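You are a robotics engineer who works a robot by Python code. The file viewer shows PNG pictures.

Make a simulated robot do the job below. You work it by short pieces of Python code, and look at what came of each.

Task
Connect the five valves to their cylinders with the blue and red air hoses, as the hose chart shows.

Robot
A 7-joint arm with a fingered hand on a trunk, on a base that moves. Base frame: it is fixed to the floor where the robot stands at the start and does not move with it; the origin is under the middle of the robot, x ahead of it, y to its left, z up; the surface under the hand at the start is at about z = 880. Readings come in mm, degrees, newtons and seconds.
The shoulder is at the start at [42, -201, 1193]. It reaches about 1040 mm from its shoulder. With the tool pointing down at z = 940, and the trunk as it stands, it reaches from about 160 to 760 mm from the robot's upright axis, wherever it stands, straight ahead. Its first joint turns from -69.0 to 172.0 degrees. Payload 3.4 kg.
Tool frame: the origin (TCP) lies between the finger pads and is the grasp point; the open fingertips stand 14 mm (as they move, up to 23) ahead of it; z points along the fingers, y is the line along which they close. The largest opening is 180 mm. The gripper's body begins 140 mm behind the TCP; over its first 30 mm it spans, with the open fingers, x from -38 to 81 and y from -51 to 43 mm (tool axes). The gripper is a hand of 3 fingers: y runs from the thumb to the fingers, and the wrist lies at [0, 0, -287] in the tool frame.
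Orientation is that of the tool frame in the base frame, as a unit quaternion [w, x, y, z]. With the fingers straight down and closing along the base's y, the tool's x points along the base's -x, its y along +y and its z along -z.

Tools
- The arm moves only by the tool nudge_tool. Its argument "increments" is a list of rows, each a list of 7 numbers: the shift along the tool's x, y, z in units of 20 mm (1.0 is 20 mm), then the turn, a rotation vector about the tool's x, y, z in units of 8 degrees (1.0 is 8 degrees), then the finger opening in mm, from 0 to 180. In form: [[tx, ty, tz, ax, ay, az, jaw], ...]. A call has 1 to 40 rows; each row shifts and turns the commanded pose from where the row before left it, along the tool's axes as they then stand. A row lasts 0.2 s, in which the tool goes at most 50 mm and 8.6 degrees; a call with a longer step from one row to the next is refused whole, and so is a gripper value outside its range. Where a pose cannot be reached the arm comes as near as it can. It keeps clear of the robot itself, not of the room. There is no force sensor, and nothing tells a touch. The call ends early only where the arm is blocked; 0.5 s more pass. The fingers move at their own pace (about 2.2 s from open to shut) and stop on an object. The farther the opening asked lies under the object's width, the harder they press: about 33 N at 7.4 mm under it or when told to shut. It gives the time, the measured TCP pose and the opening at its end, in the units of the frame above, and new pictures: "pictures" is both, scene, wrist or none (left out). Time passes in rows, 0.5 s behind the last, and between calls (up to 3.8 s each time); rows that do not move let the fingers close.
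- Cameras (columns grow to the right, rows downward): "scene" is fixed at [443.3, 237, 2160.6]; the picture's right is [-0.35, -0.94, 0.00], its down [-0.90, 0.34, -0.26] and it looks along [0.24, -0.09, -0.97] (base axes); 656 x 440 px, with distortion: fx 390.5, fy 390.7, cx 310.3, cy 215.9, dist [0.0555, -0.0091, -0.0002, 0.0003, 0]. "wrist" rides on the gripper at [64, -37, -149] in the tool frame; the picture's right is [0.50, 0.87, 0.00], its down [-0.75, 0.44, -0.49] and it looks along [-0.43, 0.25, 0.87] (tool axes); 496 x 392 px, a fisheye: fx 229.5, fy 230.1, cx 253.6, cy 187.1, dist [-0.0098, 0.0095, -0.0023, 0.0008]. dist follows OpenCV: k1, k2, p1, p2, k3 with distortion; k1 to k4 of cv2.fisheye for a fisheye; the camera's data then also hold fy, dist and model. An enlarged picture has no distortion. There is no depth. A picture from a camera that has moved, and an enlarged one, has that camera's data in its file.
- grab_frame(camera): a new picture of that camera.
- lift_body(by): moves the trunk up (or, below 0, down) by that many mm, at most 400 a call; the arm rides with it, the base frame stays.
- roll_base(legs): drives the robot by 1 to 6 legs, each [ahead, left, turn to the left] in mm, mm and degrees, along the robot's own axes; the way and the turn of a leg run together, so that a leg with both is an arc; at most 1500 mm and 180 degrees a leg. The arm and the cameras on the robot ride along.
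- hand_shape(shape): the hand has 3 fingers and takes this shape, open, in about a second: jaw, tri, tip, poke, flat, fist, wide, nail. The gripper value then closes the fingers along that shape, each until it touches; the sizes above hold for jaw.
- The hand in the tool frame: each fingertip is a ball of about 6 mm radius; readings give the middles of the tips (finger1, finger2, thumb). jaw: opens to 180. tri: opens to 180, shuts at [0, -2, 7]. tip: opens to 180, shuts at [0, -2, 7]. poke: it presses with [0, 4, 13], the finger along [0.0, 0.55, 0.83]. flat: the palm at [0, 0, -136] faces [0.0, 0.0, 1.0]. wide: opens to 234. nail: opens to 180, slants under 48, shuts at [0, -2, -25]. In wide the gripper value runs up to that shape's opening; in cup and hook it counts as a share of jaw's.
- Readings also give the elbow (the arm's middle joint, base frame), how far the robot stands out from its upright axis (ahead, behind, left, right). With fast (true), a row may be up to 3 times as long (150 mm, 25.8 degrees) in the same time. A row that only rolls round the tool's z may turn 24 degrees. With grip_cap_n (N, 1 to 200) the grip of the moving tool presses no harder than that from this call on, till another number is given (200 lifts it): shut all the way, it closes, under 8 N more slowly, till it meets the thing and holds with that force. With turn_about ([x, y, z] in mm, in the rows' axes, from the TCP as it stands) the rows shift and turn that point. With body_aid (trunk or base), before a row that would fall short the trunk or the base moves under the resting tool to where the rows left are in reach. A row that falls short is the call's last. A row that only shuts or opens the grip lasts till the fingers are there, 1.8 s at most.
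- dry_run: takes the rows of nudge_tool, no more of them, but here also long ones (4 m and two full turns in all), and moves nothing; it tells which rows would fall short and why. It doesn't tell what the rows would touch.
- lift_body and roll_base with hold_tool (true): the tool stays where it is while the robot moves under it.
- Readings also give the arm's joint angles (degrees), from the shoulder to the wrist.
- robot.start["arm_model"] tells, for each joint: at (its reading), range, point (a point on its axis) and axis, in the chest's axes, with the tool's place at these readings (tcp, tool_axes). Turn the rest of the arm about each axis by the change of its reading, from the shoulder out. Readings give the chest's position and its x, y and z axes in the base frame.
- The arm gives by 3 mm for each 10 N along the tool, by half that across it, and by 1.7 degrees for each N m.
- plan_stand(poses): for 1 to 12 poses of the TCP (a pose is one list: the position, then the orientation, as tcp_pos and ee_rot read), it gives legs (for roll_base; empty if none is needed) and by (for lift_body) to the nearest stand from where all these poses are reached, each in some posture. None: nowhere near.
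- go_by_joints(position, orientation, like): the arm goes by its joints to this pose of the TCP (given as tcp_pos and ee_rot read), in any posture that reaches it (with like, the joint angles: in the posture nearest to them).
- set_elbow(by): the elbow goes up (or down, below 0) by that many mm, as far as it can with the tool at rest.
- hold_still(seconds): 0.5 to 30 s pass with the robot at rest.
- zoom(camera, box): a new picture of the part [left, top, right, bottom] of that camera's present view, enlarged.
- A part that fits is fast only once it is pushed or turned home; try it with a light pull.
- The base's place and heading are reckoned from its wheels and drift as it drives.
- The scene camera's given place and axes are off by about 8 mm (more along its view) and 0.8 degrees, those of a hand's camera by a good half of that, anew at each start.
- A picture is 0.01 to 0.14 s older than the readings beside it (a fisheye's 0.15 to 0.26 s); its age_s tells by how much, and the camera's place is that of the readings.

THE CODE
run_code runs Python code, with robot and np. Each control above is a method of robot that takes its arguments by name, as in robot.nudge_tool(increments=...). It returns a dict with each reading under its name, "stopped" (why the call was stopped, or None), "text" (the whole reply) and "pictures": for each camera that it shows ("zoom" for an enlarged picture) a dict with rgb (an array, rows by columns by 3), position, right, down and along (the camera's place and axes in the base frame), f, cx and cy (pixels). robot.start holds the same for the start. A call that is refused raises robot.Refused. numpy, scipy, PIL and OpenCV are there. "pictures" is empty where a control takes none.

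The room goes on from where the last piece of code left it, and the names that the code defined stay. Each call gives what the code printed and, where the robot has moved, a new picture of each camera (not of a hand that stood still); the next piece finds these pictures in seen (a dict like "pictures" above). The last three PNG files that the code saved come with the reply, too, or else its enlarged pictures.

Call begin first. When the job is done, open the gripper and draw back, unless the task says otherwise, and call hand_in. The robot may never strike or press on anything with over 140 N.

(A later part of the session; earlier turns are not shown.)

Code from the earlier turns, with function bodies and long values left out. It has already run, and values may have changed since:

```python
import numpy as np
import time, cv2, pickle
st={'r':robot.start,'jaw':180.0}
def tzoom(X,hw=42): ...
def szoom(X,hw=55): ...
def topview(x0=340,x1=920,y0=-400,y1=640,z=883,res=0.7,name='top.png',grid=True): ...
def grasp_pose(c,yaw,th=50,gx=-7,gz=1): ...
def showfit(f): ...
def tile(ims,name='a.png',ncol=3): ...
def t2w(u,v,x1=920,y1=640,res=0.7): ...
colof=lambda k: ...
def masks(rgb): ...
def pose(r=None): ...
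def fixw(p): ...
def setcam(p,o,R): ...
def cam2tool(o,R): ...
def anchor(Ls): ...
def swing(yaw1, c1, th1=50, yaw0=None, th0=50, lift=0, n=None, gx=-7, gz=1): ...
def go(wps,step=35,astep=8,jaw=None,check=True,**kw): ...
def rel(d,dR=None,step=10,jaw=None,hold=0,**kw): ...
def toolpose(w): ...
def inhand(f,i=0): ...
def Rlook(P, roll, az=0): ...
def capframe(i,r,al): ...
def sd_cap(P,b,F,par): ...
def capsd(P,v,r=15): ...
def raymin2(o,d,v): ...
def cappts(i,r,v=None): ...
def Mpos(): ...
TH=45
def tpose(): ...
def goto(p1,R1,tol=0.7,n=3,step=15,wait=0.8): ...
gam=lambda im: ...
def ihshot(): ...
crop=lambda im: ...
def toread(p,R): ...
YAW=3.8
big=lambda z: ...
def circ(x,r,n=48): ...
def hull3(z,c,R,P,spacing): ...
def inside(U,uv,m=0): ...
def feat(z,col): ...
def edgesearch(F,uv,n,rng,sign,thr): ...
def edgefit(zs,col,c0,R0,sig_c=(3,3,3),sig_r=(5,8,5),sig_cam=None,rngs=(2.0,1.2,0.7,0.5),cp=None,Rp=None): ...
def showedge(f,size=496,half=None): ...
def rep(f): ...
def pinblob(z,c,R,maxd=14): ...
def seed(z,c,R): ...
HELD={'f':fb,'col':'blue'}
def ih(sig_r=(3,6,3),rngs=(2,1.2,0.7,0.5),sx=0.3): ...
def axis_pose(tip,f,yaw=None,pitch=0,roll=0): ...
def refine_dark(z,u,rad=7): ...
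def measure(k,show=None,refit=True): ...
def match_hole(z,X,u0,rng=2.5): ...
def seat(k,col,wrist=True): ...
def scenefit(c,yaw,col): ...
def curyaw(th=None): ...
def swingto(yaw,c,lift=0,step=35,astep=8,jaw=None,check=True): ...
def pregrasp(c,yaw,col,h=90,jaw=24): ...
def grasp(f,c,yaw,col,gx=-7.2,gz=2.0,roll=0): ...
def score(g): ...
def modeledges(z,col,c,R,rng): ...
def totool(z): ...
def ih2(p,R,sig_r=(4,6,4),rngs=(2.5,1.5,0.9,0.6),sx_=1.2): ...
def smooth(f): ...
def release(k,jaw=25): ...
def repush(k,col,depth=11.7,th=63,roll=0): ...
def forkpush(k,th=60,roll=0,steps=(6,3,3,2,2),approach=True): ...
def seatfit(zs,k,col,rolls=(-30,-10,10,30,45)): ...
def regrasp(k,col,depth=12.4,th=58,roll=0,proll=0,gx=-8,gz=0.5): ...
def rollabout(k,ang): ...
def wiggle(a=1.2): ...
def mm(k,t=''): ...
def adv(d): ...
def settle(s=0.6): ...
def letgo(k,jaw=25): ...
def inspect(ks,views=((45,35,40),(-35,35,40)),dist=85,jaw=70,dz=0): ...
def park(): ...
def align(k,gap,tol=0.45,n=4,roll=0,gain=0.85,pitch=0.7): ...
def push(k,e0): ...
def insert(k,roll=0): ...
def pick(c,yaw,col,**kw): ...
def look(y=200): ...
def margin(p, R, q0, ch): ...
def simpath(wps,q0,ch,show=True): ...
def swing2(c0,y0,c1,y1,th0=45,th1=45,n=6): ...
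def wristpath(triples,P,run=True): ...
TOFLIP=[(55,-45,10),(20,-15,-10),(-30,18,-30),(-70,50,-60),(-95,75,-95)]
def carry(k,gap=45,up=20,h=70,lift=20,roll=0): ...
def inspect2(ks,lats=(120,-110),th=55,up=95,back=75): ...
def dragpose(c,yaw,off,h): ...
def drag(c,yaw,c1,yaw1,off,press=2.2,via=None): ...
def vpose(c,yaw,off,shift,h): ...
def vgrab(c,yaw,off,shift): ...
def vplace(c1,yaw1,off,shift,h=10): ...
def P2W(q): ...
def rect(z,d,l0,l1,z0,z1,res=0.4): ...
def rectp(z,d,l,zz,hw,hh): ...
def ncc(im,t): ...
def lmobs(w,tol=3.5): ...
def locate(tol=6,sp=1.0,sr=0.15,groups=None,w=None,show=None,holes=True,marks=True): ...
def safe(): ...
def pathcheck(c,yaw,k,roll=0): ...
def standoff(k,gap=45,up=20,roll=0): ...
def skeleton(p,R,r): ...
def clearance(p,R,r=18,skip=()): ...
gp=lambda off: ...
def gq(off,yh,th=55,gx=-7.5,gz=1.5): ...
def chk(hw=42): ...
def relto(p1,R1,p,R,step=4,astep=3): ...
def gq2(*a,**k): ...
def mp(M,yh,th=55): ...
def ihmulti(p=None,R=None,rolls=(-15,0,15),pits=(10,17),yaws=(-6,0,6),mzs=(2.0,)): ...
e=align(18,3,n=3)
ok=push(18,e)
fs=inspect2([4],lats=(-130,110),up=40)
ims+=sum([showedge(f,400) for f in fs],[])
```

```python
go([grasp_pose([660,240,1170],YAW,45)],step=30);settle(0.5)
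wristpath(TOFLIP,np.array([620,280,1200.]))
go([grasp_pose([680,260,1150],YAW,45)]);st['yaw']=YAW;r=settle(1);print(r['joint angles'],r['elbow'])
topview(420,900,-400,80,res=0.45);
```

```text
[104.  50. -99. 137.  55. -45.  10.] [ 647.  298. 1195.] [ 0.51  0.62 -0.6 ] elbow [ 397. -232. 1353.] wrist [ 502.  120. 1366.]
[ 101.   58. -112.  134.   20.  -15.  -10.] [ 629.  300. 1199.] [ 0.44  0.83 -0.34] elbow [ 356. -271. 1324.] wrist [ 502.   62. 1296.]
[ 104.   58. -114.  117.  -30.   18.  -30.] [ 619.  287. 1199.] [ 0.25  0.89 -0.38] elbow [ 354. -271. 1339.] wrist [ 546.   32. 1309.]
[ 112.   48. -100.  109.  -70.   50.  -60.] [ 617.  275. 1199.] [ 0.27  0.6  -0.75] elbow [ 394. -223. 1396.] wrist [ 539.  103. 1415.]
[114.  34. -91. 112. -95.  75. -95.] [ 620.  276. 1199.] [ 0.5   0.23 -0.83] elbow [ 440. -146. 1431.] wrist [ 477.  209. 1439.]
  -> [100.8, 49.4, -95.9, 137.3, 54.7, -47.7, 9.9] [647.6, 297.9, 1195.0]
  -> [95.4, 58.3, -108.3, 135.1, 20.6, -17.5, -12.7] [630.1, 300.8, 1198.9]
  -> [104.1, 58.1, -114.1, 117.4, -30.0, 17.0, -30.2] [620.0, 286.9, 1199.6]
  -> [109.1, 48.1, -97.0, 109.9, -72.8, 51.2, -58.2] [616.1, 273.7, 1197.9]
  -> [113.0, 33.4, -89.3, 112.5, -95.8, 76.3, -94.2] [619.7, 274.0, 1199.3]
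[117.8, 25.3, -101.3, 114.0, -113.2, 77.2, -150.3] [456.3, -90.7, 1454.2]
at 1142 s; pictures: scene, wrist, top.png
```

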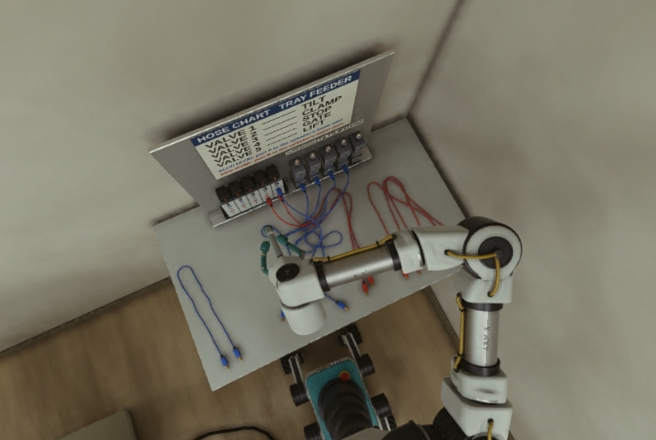

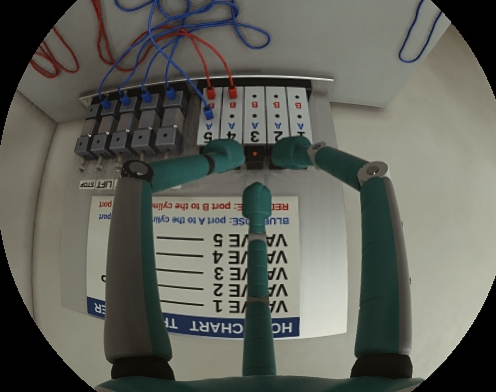

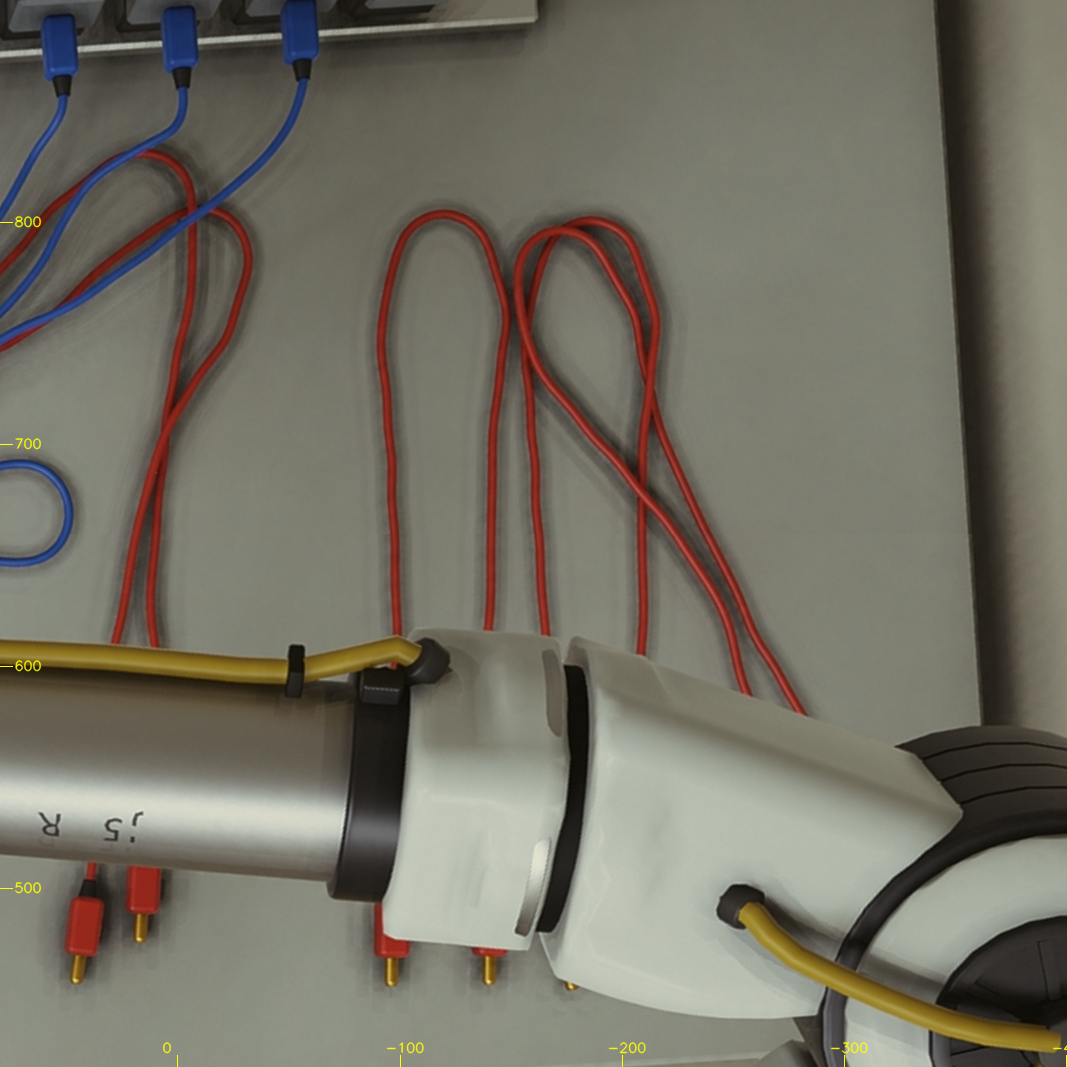

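```python
def clearview():
    go(swing(-70,[680,-200,1130],th1=35,th0=TH,yaw0=st['yaw']));st['yaw']=-70;r=settle(1);print(r['joint angles'],r['elbow'])
clearview()
topview(420,900,-400,420,res=0.7);
CUR={}
for n_,c_,y_ in (('r2',(482,42),-188),('r3',(501,15.4),-183),('r5',(483,-96),-180),('r6',(484,-140),-180)):
    c,y,g=scenefit(c_,y_,'red');CUR[n_]=(c,y)
```

```text
[121.3, 56.0, -114.0, 95.2, -107.9, 99.5, -137.3] [344.4, -259.2, 1406.6]
scene fit [483.36  42.71 886.3 ] -188.6 0.91 162
scene fit [502.14  16.24 886.3 ] -183.6 0.94 159
scene fit [482.38 -95.32 886.3 ] -181.1 0.94 158
scene fit [ 483.13 -139.52  886.3 ] -181.1 0.95 157
at 1148 s; pictures: scene, wrist, top.png
```

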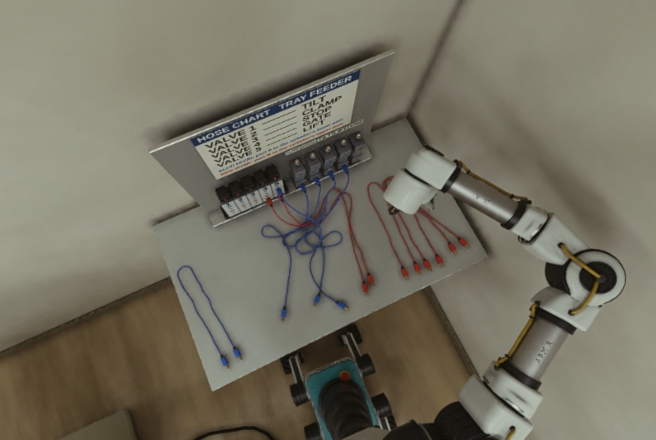

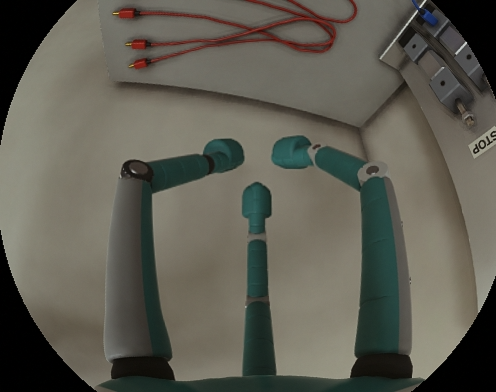

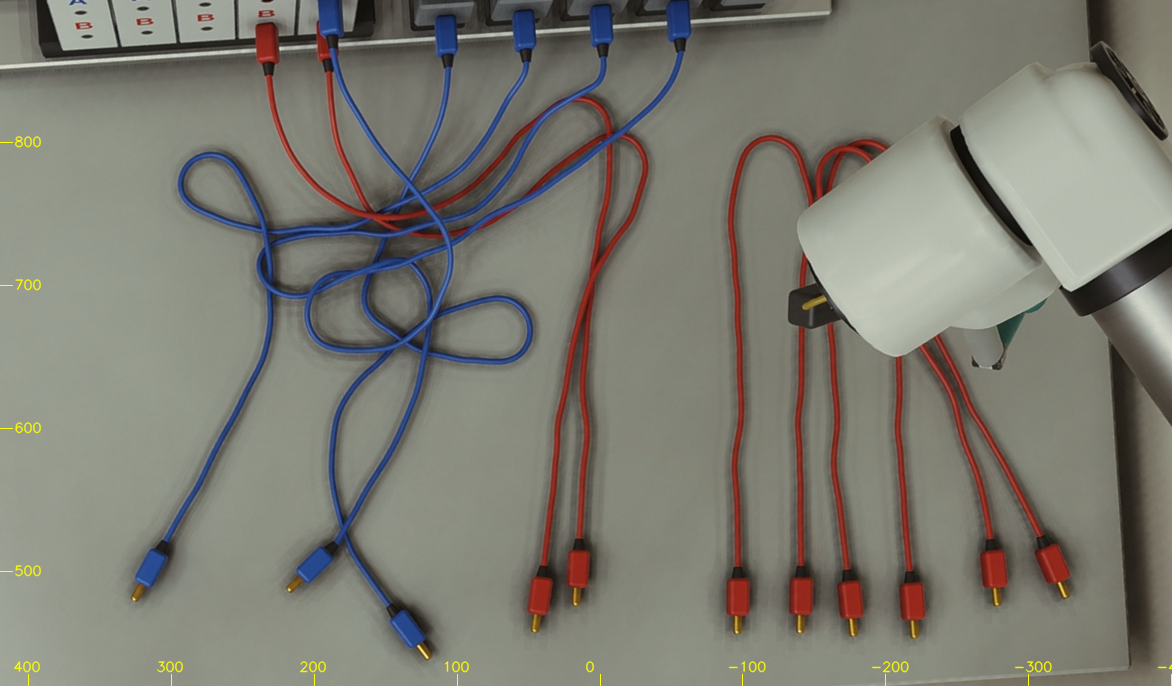

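```python
c,y=CUR['r3']
print(pathcheck(c,y,11));print(pathcheck(*CUR['r2'],13))
f=pregrasp(c,y,'red',jaw=23);tile(showedge(f)+[gam(tzoom([0,0,7],75)['rgb'][::-1,::-1])])
```

```text
every row is in reach
every row is in reach
wrist fit [ 2.02  0.71 -0.85] [ 0.47 -0.25  0.18] 0.79 [{'body': 109, 'pin': 11, 'base': 26, 'hose': 29}] [94.0, 39.5, -123.7, 73.9, -54.5, 98.9, -30.3]
at 1156 s; pictures: scene, wrist, a.png
```

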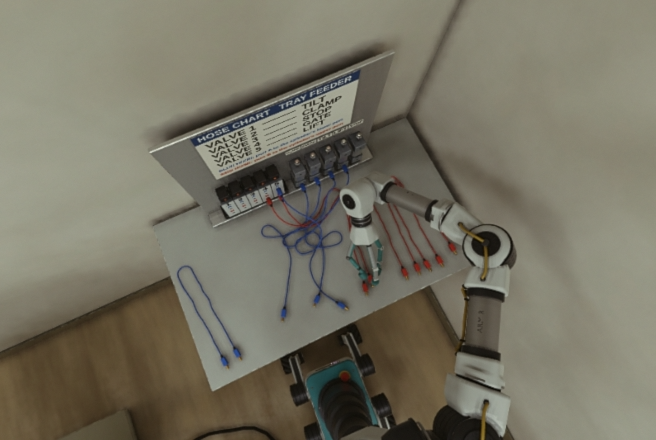

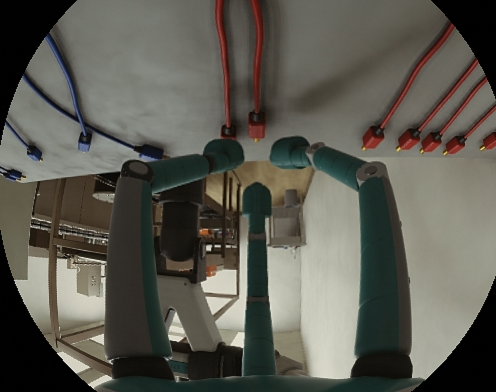

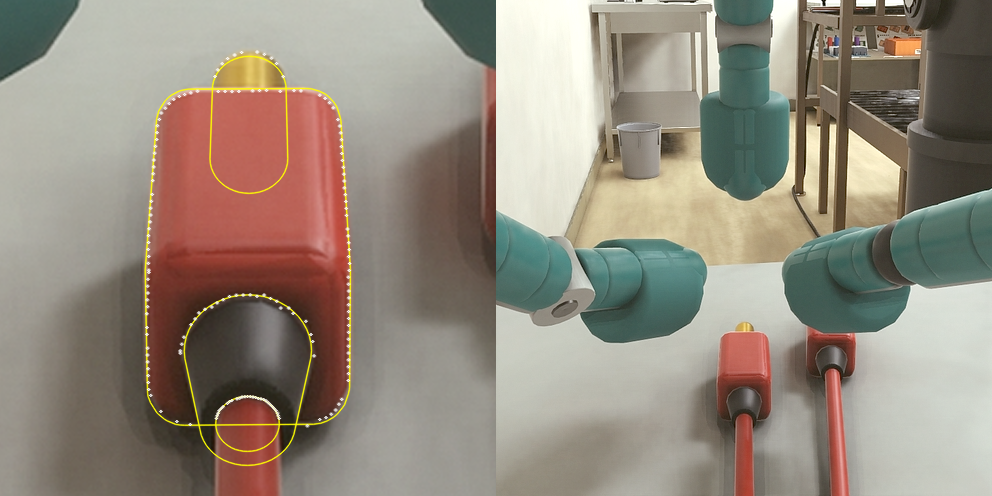

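```python
ims=grasp(f,c,y,'red',gz=1.5,roll=-7)
g=ihmulti(rolls=(0,8),pits=(3,10,17),yaws=(-4,3));tile([ims[0]]+showedge(g)+[szoom(c)['rgb']])
```

```text
above: M [-8.79  0.78 16.1 ] z 14.8 0.83
down 0.836656714646324 1.7253927546503292 [[14.0, 8.9, 6.5], [-16.1, 9.5, 6.7], [-0.3, -19.5, 7.1]]
held 14.4 [[10.4, 5.7, 6.1], [-1.5, 2.8, 4.5], [0.7, -12.3, 5.7]]
{'M_in_plug': array([-8.09, -0.87,  2.09]), 'ypr': array([  3.43, -14.36,  -0.29]), 'tip': array([ 32.39,   2.81, -10.48]), 'inl': 0.9, 'sd': array([0.17, 0.18, 0.31, 1.23, 0.42, 0.6 ]), 'n': [{'body': 15, 'base': 25, 'hose': 32}]}
multi 47 lat 0.1 {'M_in_plug': array([-7.52, -0.93,  2.01]), 'ypr': array([  3.52, -14.49,  -1.03]), 'tip': array([ 31.83,   2.86, -10.35]), 'inl': 0.87, 'sd': array([0.17, 0.16, 0.29, 1.29, 0.41, 0.58]), 'n': [{'body': 16, 'base': 31, 'hose': 32}]}
at 1164 s; pictures: scene, wrist, a.png
```

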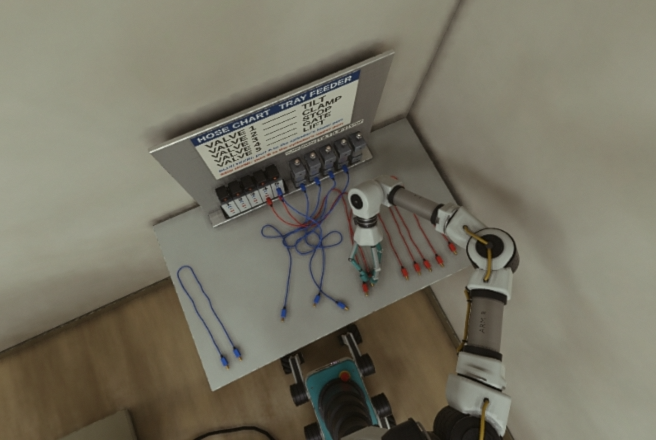

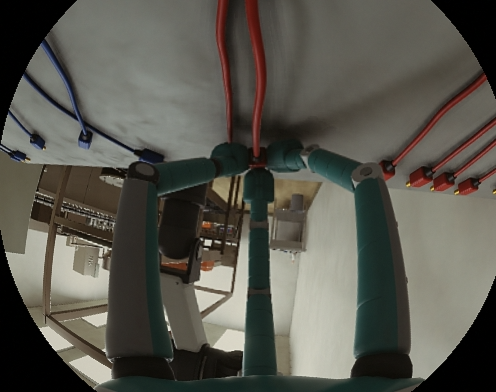

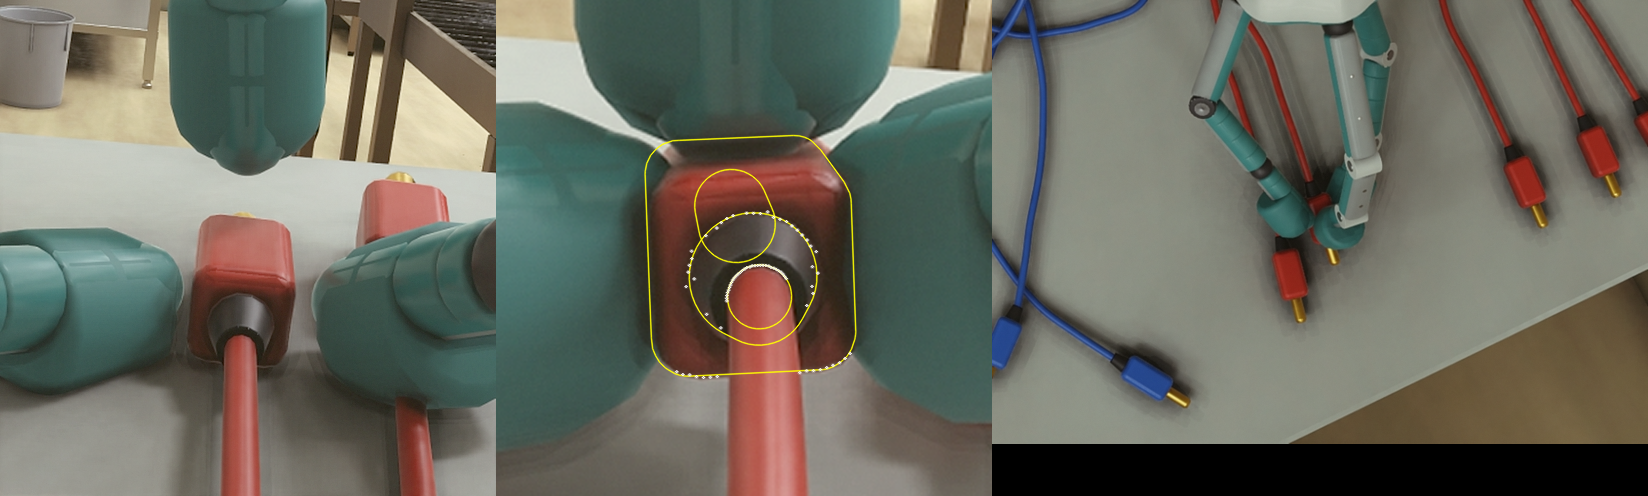

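```python
f=carry(11)
p,R,f,e,a=measure(11);tile(showedge(f,400))
topview(420,900,-200,320,res=0.7);
```

```text
[[8.7, 7.9, 5.4], [-3.6, 2.0, 4.4], [-0.2, -11.0, 4.9]] [116.4, 46.3, -126.3, 114.4, -146.5, 51.1, -145.7] [400.6, -215.7, 1395.5]
multi 58 lat -0.8 {'M_in_plug': array([-7.73, -1.17,  1.21]), 'ypr': array([ -1.21, -16.14,   3.27]), 'tip': array([ 32.1 ,   0.56, -10.47]), 'inl': 0.91, 'sd': array([0.14, 0.15, 0.29, 1.12, 0.39, 0.53]), 'n': [{'body': 21, 'base': 38, 'hose': 29}]}
  tip [-46.34   0.69  19.07] y/p [-1.84 -3.07] | nh (11, 17) rms 0.19 d [ 0.73  0.53 -0.82] | inhand [ -1.78 -15.82   2.92] M [-5.66 -0.98  0.88] inl 0.89 [[18, 37, 32], [4, 4, 26]] pin 4
at 1174 s; pictures: scene, wrist, a.png, top.png
```

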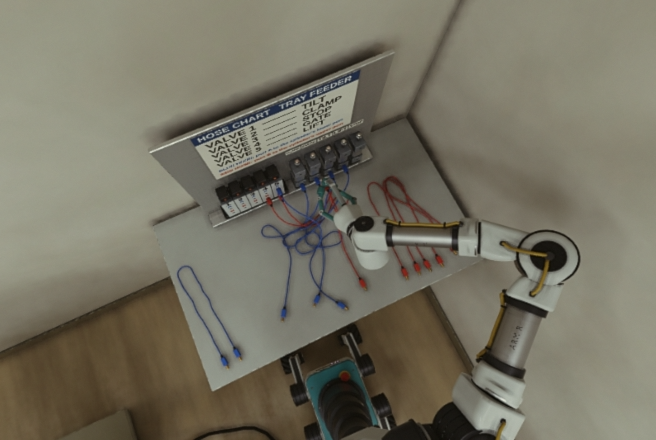

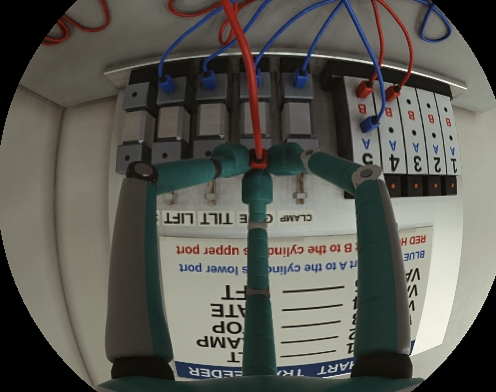

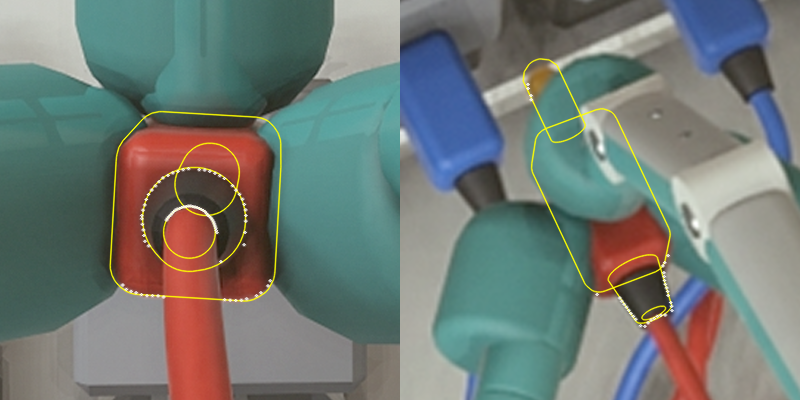

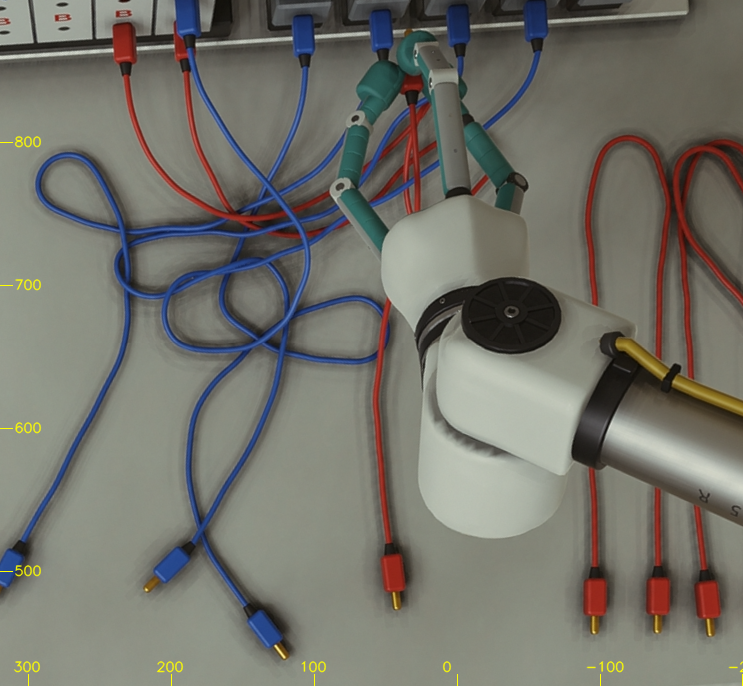

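```python
ok,ims=insert(11);print(ok);tile(ims,ncol=4)
```

```text
tip [-46.74   0.72  19.19] y/p [-1.77 -3.  ] | nh (11, 17) rms 0.19 d [ 0.74  0.53 -0.81] | inhand [ -1.71 -15.76   2.54] M [-5.26 -0.97  0.82] inl 0.84 [[19, 33, 31], [5, 2, 26]] pin 2
  tip [-12.34   0.3   -0.4 ] y/p [ 0.35 -0.18] | nh (7, 18) rms 0.22 d [ 0.37  0.42 -0.71] | inhand [ -1.73 -16.61   2.71] M [-4.73 -1.    0.78] inl 0.84 [[18, 36, 30], [8, 13, 22]] pin 13
aligned [-12.34   0.21   0.21] [ 0.36 -0.45]
  tip [-12.24   0.26  -0.54] y/p [ 0.33 -0.34] | nh (7, 18) rms 0.21 d [ 0.38  0.41 -0.71] | inhand [ -1.75 -16.77   2.27] M [-4.83 -0.97  0.83] inl 0.85 [[15, 42, 31], [7, 7, 20]] pin 7
  tip [-3.55 -0.05 -1.33] y/p [-0.61  0.09] | nh (7, 18) rms 0.21 d [ 0.3  -0.73 -0.44] | inhand [ -2.14 -17.03   2.39] M [-4.58 -0.92  0.8 ] inl 0.85 [[15, 39, 32], [3, 10, 21]] pin 10
  tip [-2.44  0.2   0.26] y/p [-0.28  1.04] | nh (7, 18) rms 0.19 d [-0.38 -0.81 -0.37] | inhand [ -1.79 -16.08   2.52] M [-4.77 -1.03  0.69] inl 0.88 [[15, 40, 32], [3, 7, 21]] pin 7
aligned [-2.44  0.1   0.17] [-0.28 -0.2 ]
  tip [ 5.37 -0.17  0.07] y/p [-0.94  0.02] | nh (6, 18) rms 0.25 d [ 0.04 -0.7  -1.32] | inhand [ -2.48 -17.1    0.63] M [-4.75 -1.18  1.08] inl 0.88 [[18, 34, 30], [4, 3, 28]] pin 3
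    entered cmd 6.5 M [-25.39  -0.88   1.11]
   rear offset [0.37 0.36]
  tip [14.07 -0.27 -0.1 ] y/p [-0.91 -0.2 ] | nh (5, 15) rms 0.21 d [-0.31 -0.53 -0.11] | inhand [ -2.45 -17.24  -0.63] M [-4.18 -0.67  1.38] inl 0.92 [[15, 40, 31], [1, 22]] pin 0
    pushed cmd 19.0 M [-16.11  -0.46   1.38]
  tip [14.64 -0.21 -0.05] y/p [-0.71 -0.51] | nh (5, 17) rms 0.25 d [ 0.26  0.29 -0.66] | inhand [ -2.33 -17.6   -0.37] M [-4.22 -0.9   1.14] inl 0.89 [[17, 38, 29], [4, 20]] pin 0
    wiggled cmd 19.0 M [-15.58  -0.74   1.36]
  tip [14.43  0.3  -0.86] y/p [ 0.07 -0.56] | nh (5, 16) rms 0.23 d [ 1.06 -0.11 -0.02] | inhand [ -1.46 -17.89  -0.33] M [-4.86 -1.08  1.22] inl 0.86 [[12, 36, 27], [5, 23]] pin 0
    pulled cmd 12.7 M [-16.41  -0.83   0.66]
True
at 1197 s; pictures: scene, wrist, a.png
```

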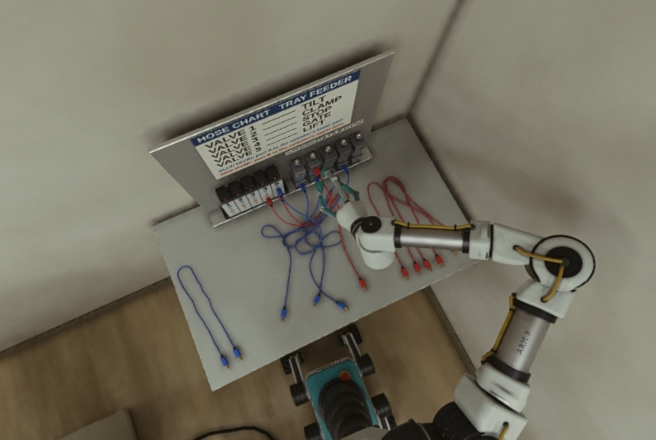

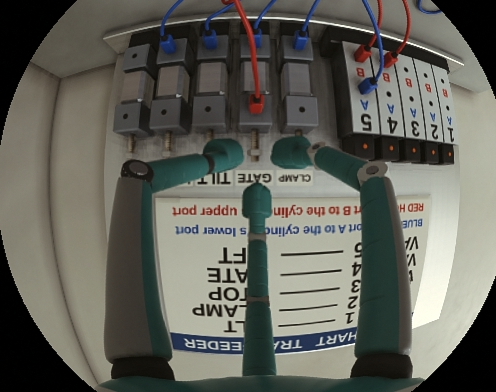

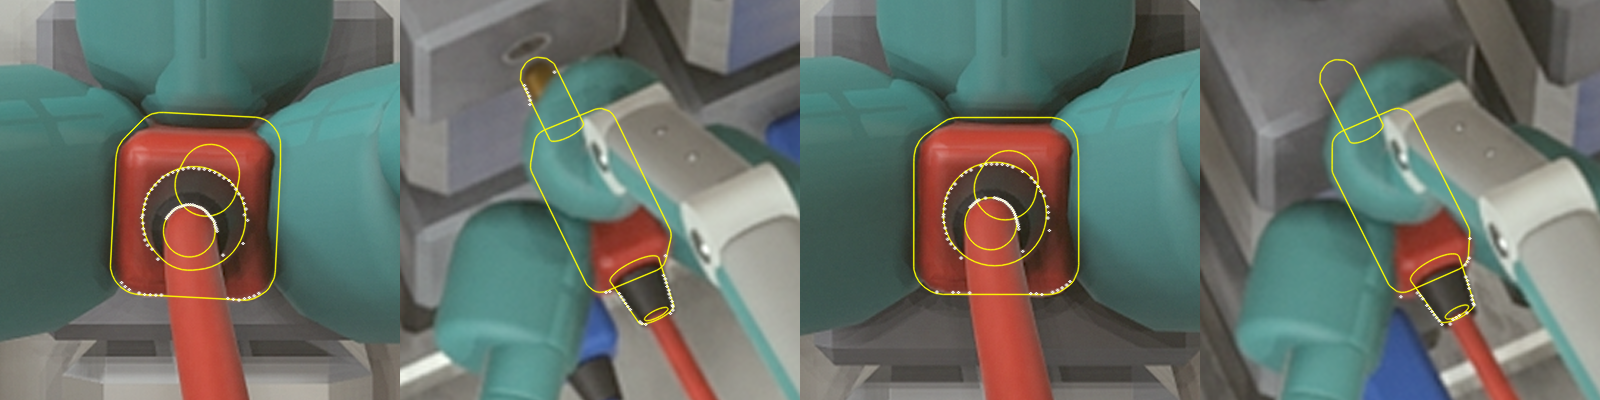

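```python
safe();clearview()
topview(420,900,-200,320,res=0.5);
c,y,g=scenefit((497,45),-178,'red');CUR['r2']=(c,y)
```

```text
[127.8, 53.0, -123.6, 94.4, -103.4, 94.9, -135.9] [343.6, -249.1, 1427.9]
scene fit [499.19  45.62 886.3 ] -173.3 0.91 151
at 1201 s; pictures: scene, wrist, top.png
```

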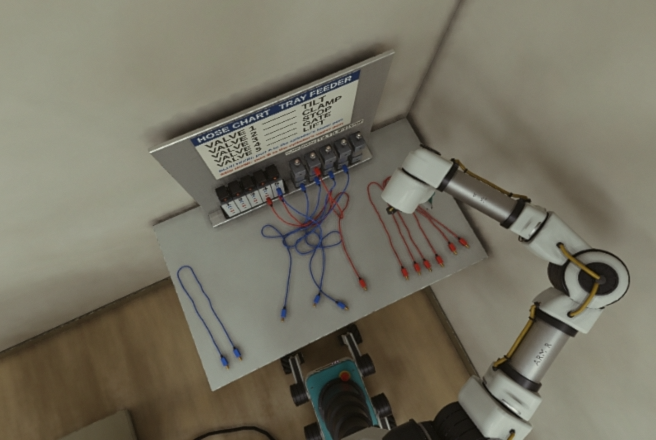

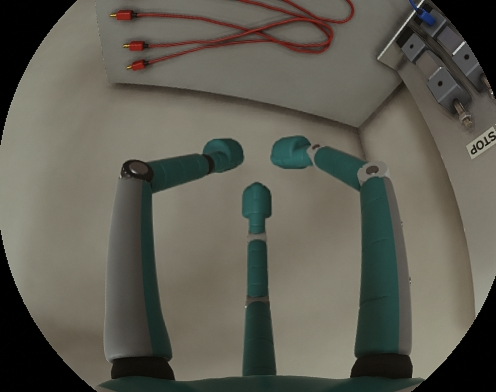

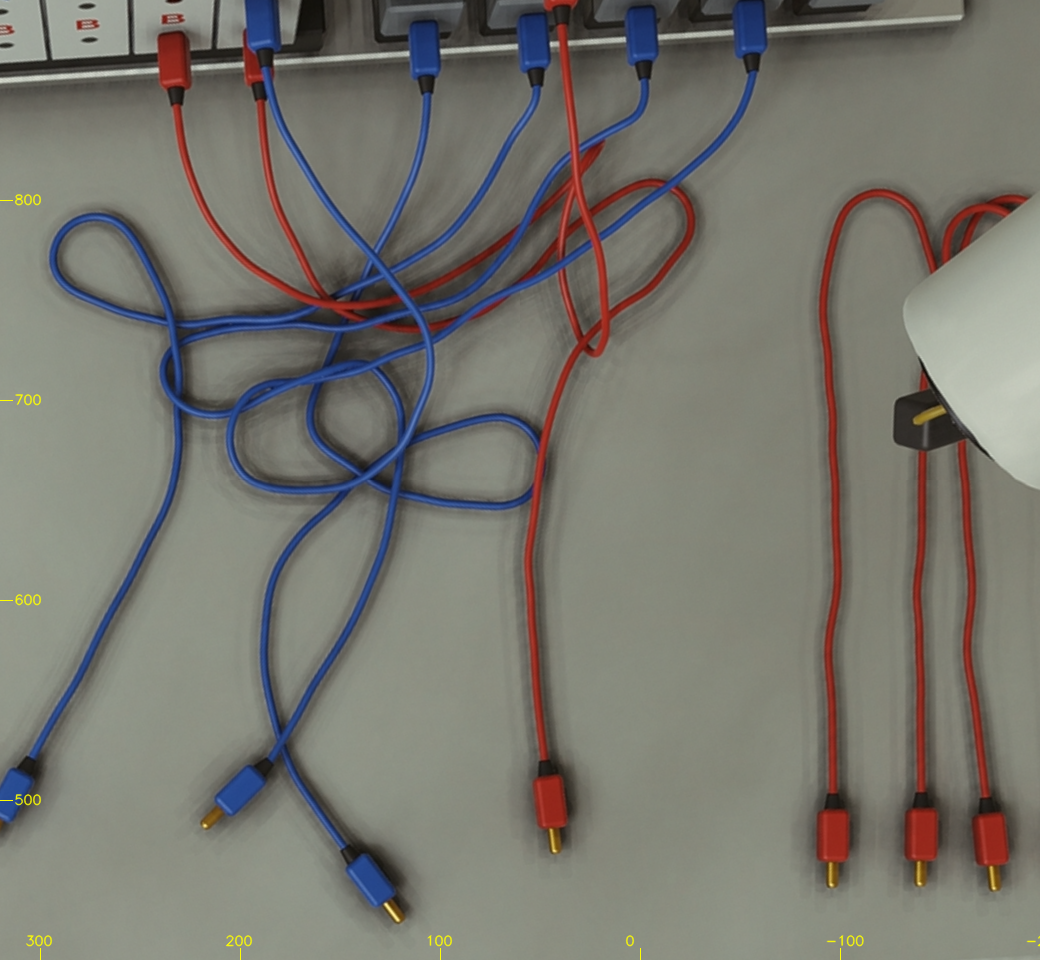

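```python
def take(c,y,col,gz=1.5,roll=0,gx=-7.6,jaw=24):
    f=pregrasp(c,y,col,jaw=jaw)
    if f['inl']<0.6: tile(showedge(f));raise RuntimeError('bad wrist fit')
    ims=grasp(f,c,y,col,gz=gz,roll=roll,gx=gx)
    g=ihmulti(rolls=(0,),pits=(3,10,17),yaws=(-4,3))
    return showedge(f,400)+[cv2.resize(ims[0],(400,400))]+showedge(g,400)
c,y=CUR['r2'];print(pathcheck(c,y,13))
ims=take(c,y,'red')
f=carry(13)
p,R,f,e,a=measure(13);tile(ims+showedge(f,400),ncol=5)
```

```text
every row is in reach
wrist fit [ 2.68  1.78 -0.89] [ 0.49 -0.26  0.11] 0.78 [{'body': 110, 'pin': 10, 'base': 26, 'hose': 27}] [91.6, 33.7, -120.6, 73.8, -58.8, 101.1, -32.6]
above: M [-9.89 -1.04 15.48] z 14.3 0.79
down 2.860805578357258 1.0458705014240195 [[16.5, 9.0, 6.4], [-15.9, 8.8, 7.1], [-0.1, -17.0, 6.3]]
held 14.8 [[12.6, 4.8, 6.6], [-1.2, 2.0, 3.7], [-0.1, -11.8, 6.3]]
{'M_in_plug': array([-7.95, -0.77,  1.43]), 'ypr': array([  1.99, -13.7 ,   0.57]), 'tip': array([32.6 ,  1.92, -9.42]), 'inl': 0.86, 'sd': array([0.17, 0.18, 0.31, 1.5 , 0.47, 0.6 ]), 'n': [{'body': 13, 'base': 30, 'hose': 31}]}
multi 51 lat -0.1 {'M_in_plug': array([-7.63, -0.74,  1.46]), 'ypr': array([  1.64, -14.17,  -1.08]), 'tip': array([32.21,  1.63, -9.66]), 'inl': 0.87, 'sd': array([0.16, 0.16, 0.28, 1.35, 0.41, 0.53]), 'n': [{'body': 15, 'base': 35, 'hose': 32}]}
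[[10.2, 6.9, 5.7], [-0.2, 0.1, 2.1], [-0.4, -11.5, 5.7]] [118.3, 60.3, -129.4, 110.4, -144.3, 38.9, -160.1] [330.2, -276.4, 1376.5]
multi 56 lat -0.5 {'M_in_plug': array([-7.86, -1.09,  2.8 ]), 'ypr': array([ -1.61, -15.19,  -0.5 ]), 'tip': array([ 31.96,   0.17, -11.58]), 'inl': 0.91, 'sd': array([0.16, 0.17, 0.29, 2.02, 0.48, 0.53]), 'n': [{'body': 18, 'base': 36, 'hose': 32}]}
  tip [-45.58  -1.53  17.93] y/p [-1.85 -2.58] | nh (2, 11) rms 0.24 d [ 0.18 -0.68 -0.02] | inhand [ -1.84 -15.47  -2.19] M [-6.71 -1.08  2.66] inl 0.84 [[17, 39, 30], [16, 18, 20]] pin 18
at 1226 s; pictures: scene, wrist, a.png
```

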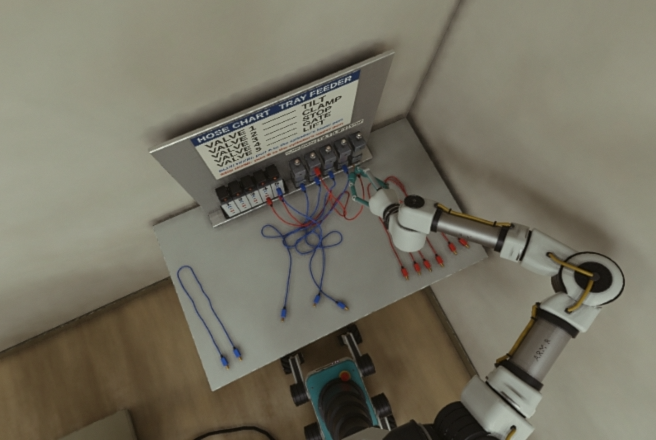

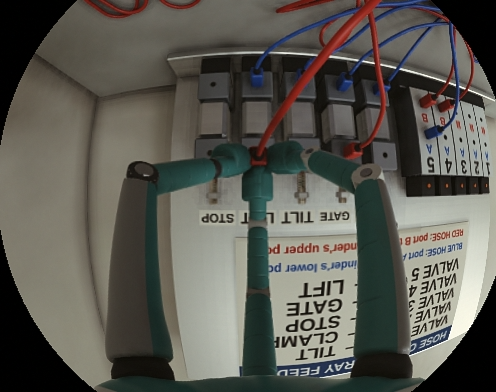

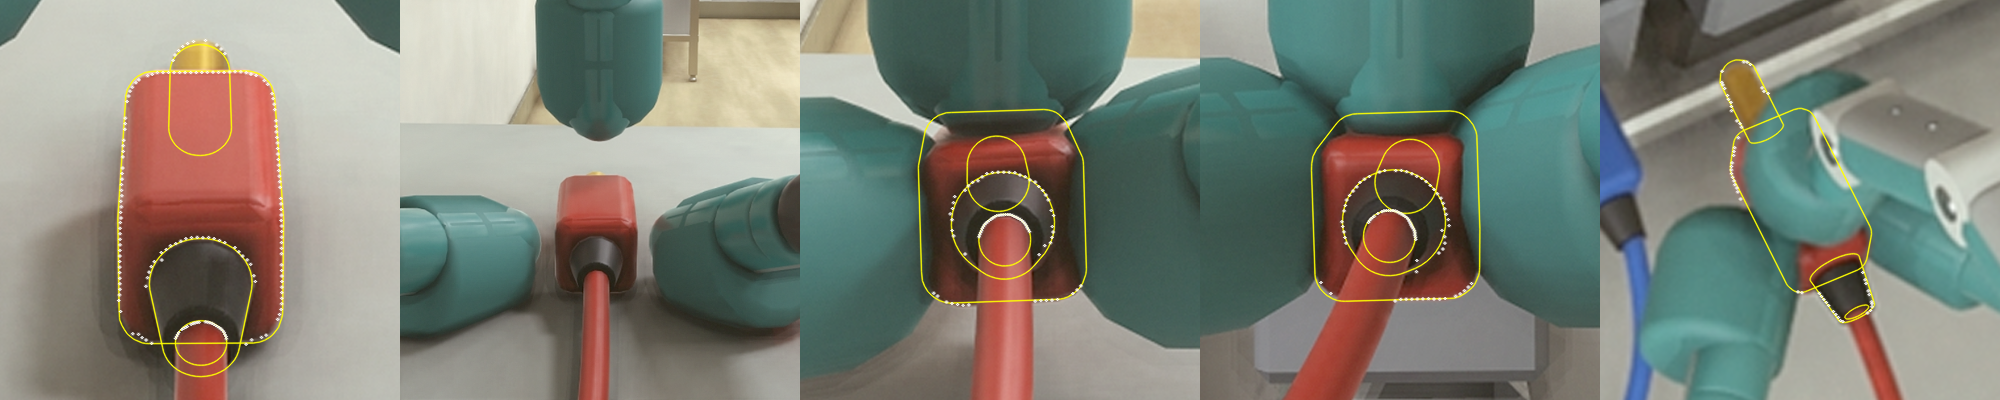

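```python
ok,ims=insert(13);print(ok);tile(ims,ncol=4)
```

```text
tip [-45.56  -1.52  18.  ] y/p [-1.84 -2.52] | nh (2, 11) rms 0.24 d [ 0.19 -0.69 -0.01] | inhand [ -1.83 -15.4   -1.92] M [-6.72 -1.08  2.65] inl 0.90 [[16, 34, 31], [20, 23, 19]] pin 23
  tip [-12.52   1.39  -0.19] y/p [0.11 1.05] | nh (2, 12) rms 0.26 d [ 1.47  0.03 -0.01] | inhand [ -1.78 -15.18  -0.91] M [-6.8  -0.95  2.48] inl 0.85 [[16, 35, 29], [16, 22, 19]] pin 22
  tip [-12.35  -0.53  -0.44] y/p [-0.47  0.46] | nh (2, 12) rms 0.25 d [ 0.46 -0.29 -0.46] | inhand [ -2.35 -15.78  -2.08] M [-6.67 -0.97  2.47] inl 0.91 [[16, 34, 31], [19, 12, 21]] pin 12
aligned [-12.35  -0.63   0.09] [-0.47  0.09]
  tip [-12.28  -0.73  -0.54] y/p [-0.74  0.34] | nh (2, 12) rms 0.25 d [ 0.46 -0.29 -0.44] | inhand [ -2.63 -15.9   -2.5 ] M [-6.75 -0.94  2.5 ] inl 0.90 [[15, 32, 32], [17, 19, 22]] pin 19
  tip [-3.23 -0.13 -0.94] y/p [ 0.39 -0.02] | nh (2, 12) rms 0.27 d [ 0.55  0.86 -0.32] | inhand [ -2.02 -16.17  -2.48] M [-6.61 -1.06  2.56] inl 0.88 [[13, 33, 30], [15, 17, 19]] pin 17
  tip [-2.53  0.01 -0.27] y/p [0.7  0.15] | nh (2, 12) rms 0.29 d [-1.74 -0.82  0.16] | inhand [ -1.7  -16.01  -0.84] M [-6.69 -0.9   2.52] inl 0.86 [[19, 33, 31], [16, 14, 18]] pin 14
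aligned [-2.53 -0.09  0.02] [ 0.7  -0.56]
  tip [ 4.84 -0.09  0.45] y/p [-1.52  1.6 ] | nh (2, 12) rms 0.28 d [-0.34 -0.4   0.6 ] | inhand [ -3.91 -14.59  -2.1 ] M [-6.75 -1.08  2.91] inl 0.90 [[16, 34, 29], [10, 6, 24]] pin 6
    entered cmd 6.5 M [-28.    -0.24   2.46]
   rear offset [ 0.84 -0.34]
  tip [13.6   0.24  0.75] y/p [ 1.24 -0.3 ] | nh (2, 11) rms 0.31 d [-0.02 -0.75 -0.59] | inhand [ -1.17 -16.32  -0.99] M [-5.93 -0.55  3.2 ] inl 0.90 [[16, 39, 31], [13, 20]] pin 0
    pushed cmd 19.0 M [-18.29  -0.97   4.12]
  tip [14.3  -0.08  0.92] y/p [0.24 0.66] | nh (2, 11) rms 0.30 d [ 0.01 -0.13 -0.54] | inhand [ -2.18 -15.35  -0.64] M [-5.9  -0.41  3.19] inl 0.90 [[15, 34, 29], [10, 27]] pin 0
    wiggled cmd 19.0 M [-17.63  -0.63   3.74]
  tip [14.05  0.    0.94] y/p [0.42 1.18] | nh (2, 11) rms 0.30 d [-0.19  0.01 -0.23] | inhand [ -2.07 -15.07   1.41] M [-6.82 -0.68  2.9 ] inl 0.90 [[14, 36, 30], [12, 28]] pin 0
    pulled cmd 12.7 M [-18.81  -1.02   3.14]
True
at 1251 s; pictures: scene, wrist, a.png
```

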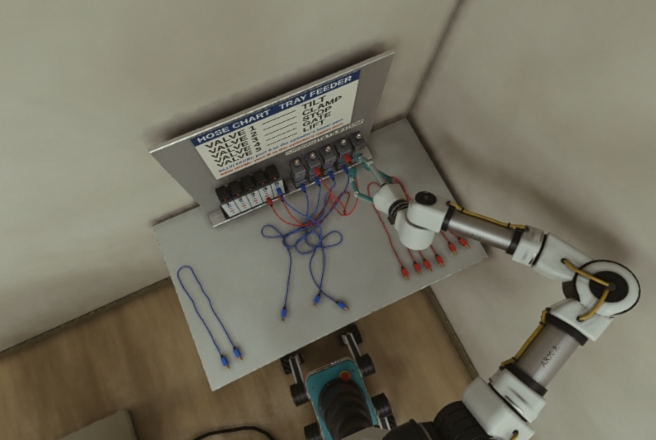

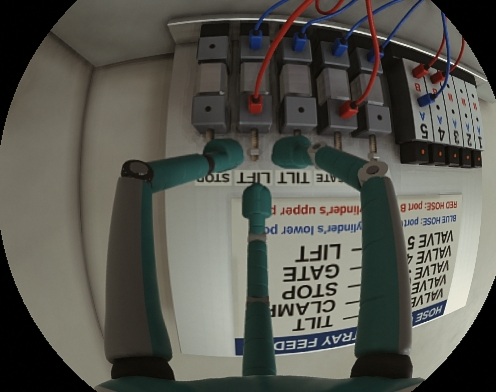

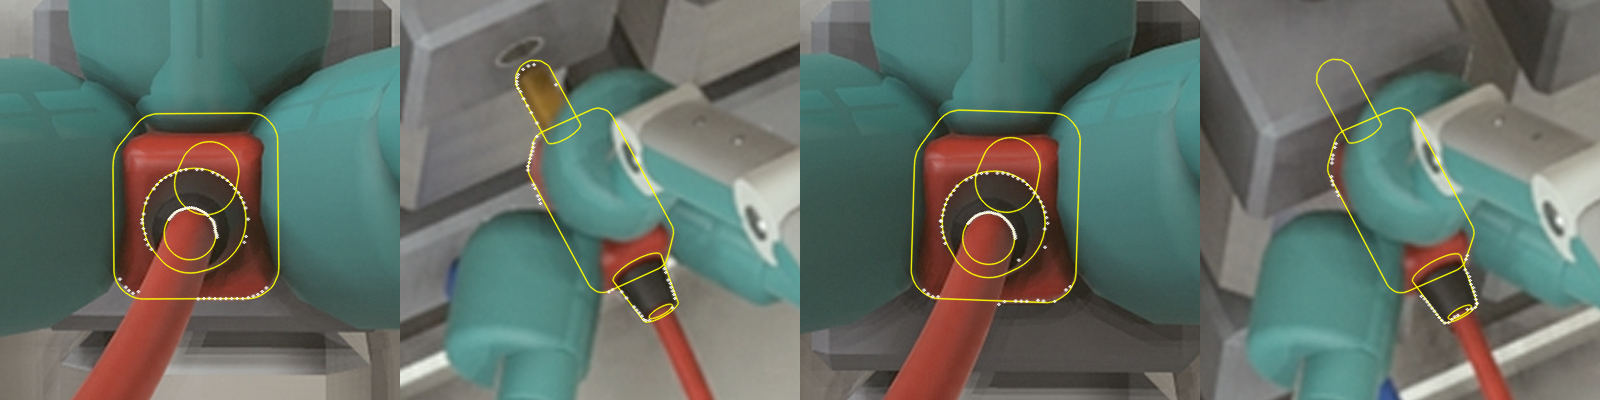

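```python
safe();clearview()
c,y,g=scenefit(*CUR['r5'],'red');print(pathcheck(c,y,7,roll=-15))
ims=take(c,y,'red',gx=-7.0)
f=carry(7,roll=-15)
p,R,f,e,a=measure(7);tile(ims+showedge(f,400),ncol=5)
```

```text
[128.0, 53.5, -123.5, 94.8, -103.6, 94.8, -136.3] [341.2, -249.1, 1427.3]
scene fit [482.55 -95.48 886.3 ] -180.9 0.94 159
every row is in reach
wrist fit [ 2.85  1.53 -0.8 ] [0.34 0.02 0.02] 0.76 [{'body': 109, 'pin': 10, 'base': 24, 'hose': 29}] [94.5, 49.6, -124.4, 73.6, -62.6, 102.9, -41.5]
above: M [-9.08 -0.94 15.95] z 14.8 0.83
down 2.7579040696240327 3.3465660114754883 [[15.9, 8.4, 6.2], [-16.6, 9.2, 6.4], [0.1, -18.2, 7.4]]
held 16.0 [[11.2, 4.8, 7.3], [-0.3, 0.1, 3.1], [0.3, -12.2, 5.3]]
{'M_in_plug': array([-7.95, -0.87,  1.82]), 'ypr': array([  3.08, -13.67,   1.47]), 'tip': array([32.47,  2.66, -9.77]), 'inl': 0.8, 'sd': array([0.16, 0.17, 0.32, 1.32, 0.45, 0.57]), 'n': [{'body': 16, 'base': 28, 'hose': 32}]}
multi 42 lat 0.3 {'M_in_plug': array([-7.83, -0.52,  1.79]), 'ypr': array([  1.49, -13.68,   0.07]), 'tip': array([32.43,  1.37, -9.74]), 'inl': 0.94, 'sd': array([0.15, 0.19, 0.3 , 1.34, 0.43, 0.59]), 'n': [{'body': 19, 'base': 22, 'hose': 31}]}
[[8.6, 7.2, 6.7], [-2.4, 2.0, 4.7], [-0.9, -10.4, 5.2]] [109.8, 0.3, -130.9, 97.6, -138.2, 69.7, -131.1] [498.4, 66.8, 1398.9]
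multi 54 lat -0.5 {'M_in_plug': array([-7.57, -1.13,  0.98]), 'ypr': array([ -3.07, -16.75,   0.43]), 'tip': array([ 31.88,  -0.58, -10.6 ]), 'inl': 0.93, 'sd': array([0.15, 0.16, 0.28, 1.31, 0.44, 0.54]), 'n': [{'body': 17, 'base': 38, 'hose': 29}]}
  tip [-45.99  -0.91  20.82] y/p [-4.15 -2.48] | nh (3, 13) rms 0.16 d [ 0.35 -0.54  0.32] | inhand [ -3.56 -16.53  -0.07] M [-5.93 -0.9   0.74] inl 0.87 [[17, 34, 29], [15, 13, 21]] pin 13
at 1281 s; pictures: scene, wrist, a.png
```

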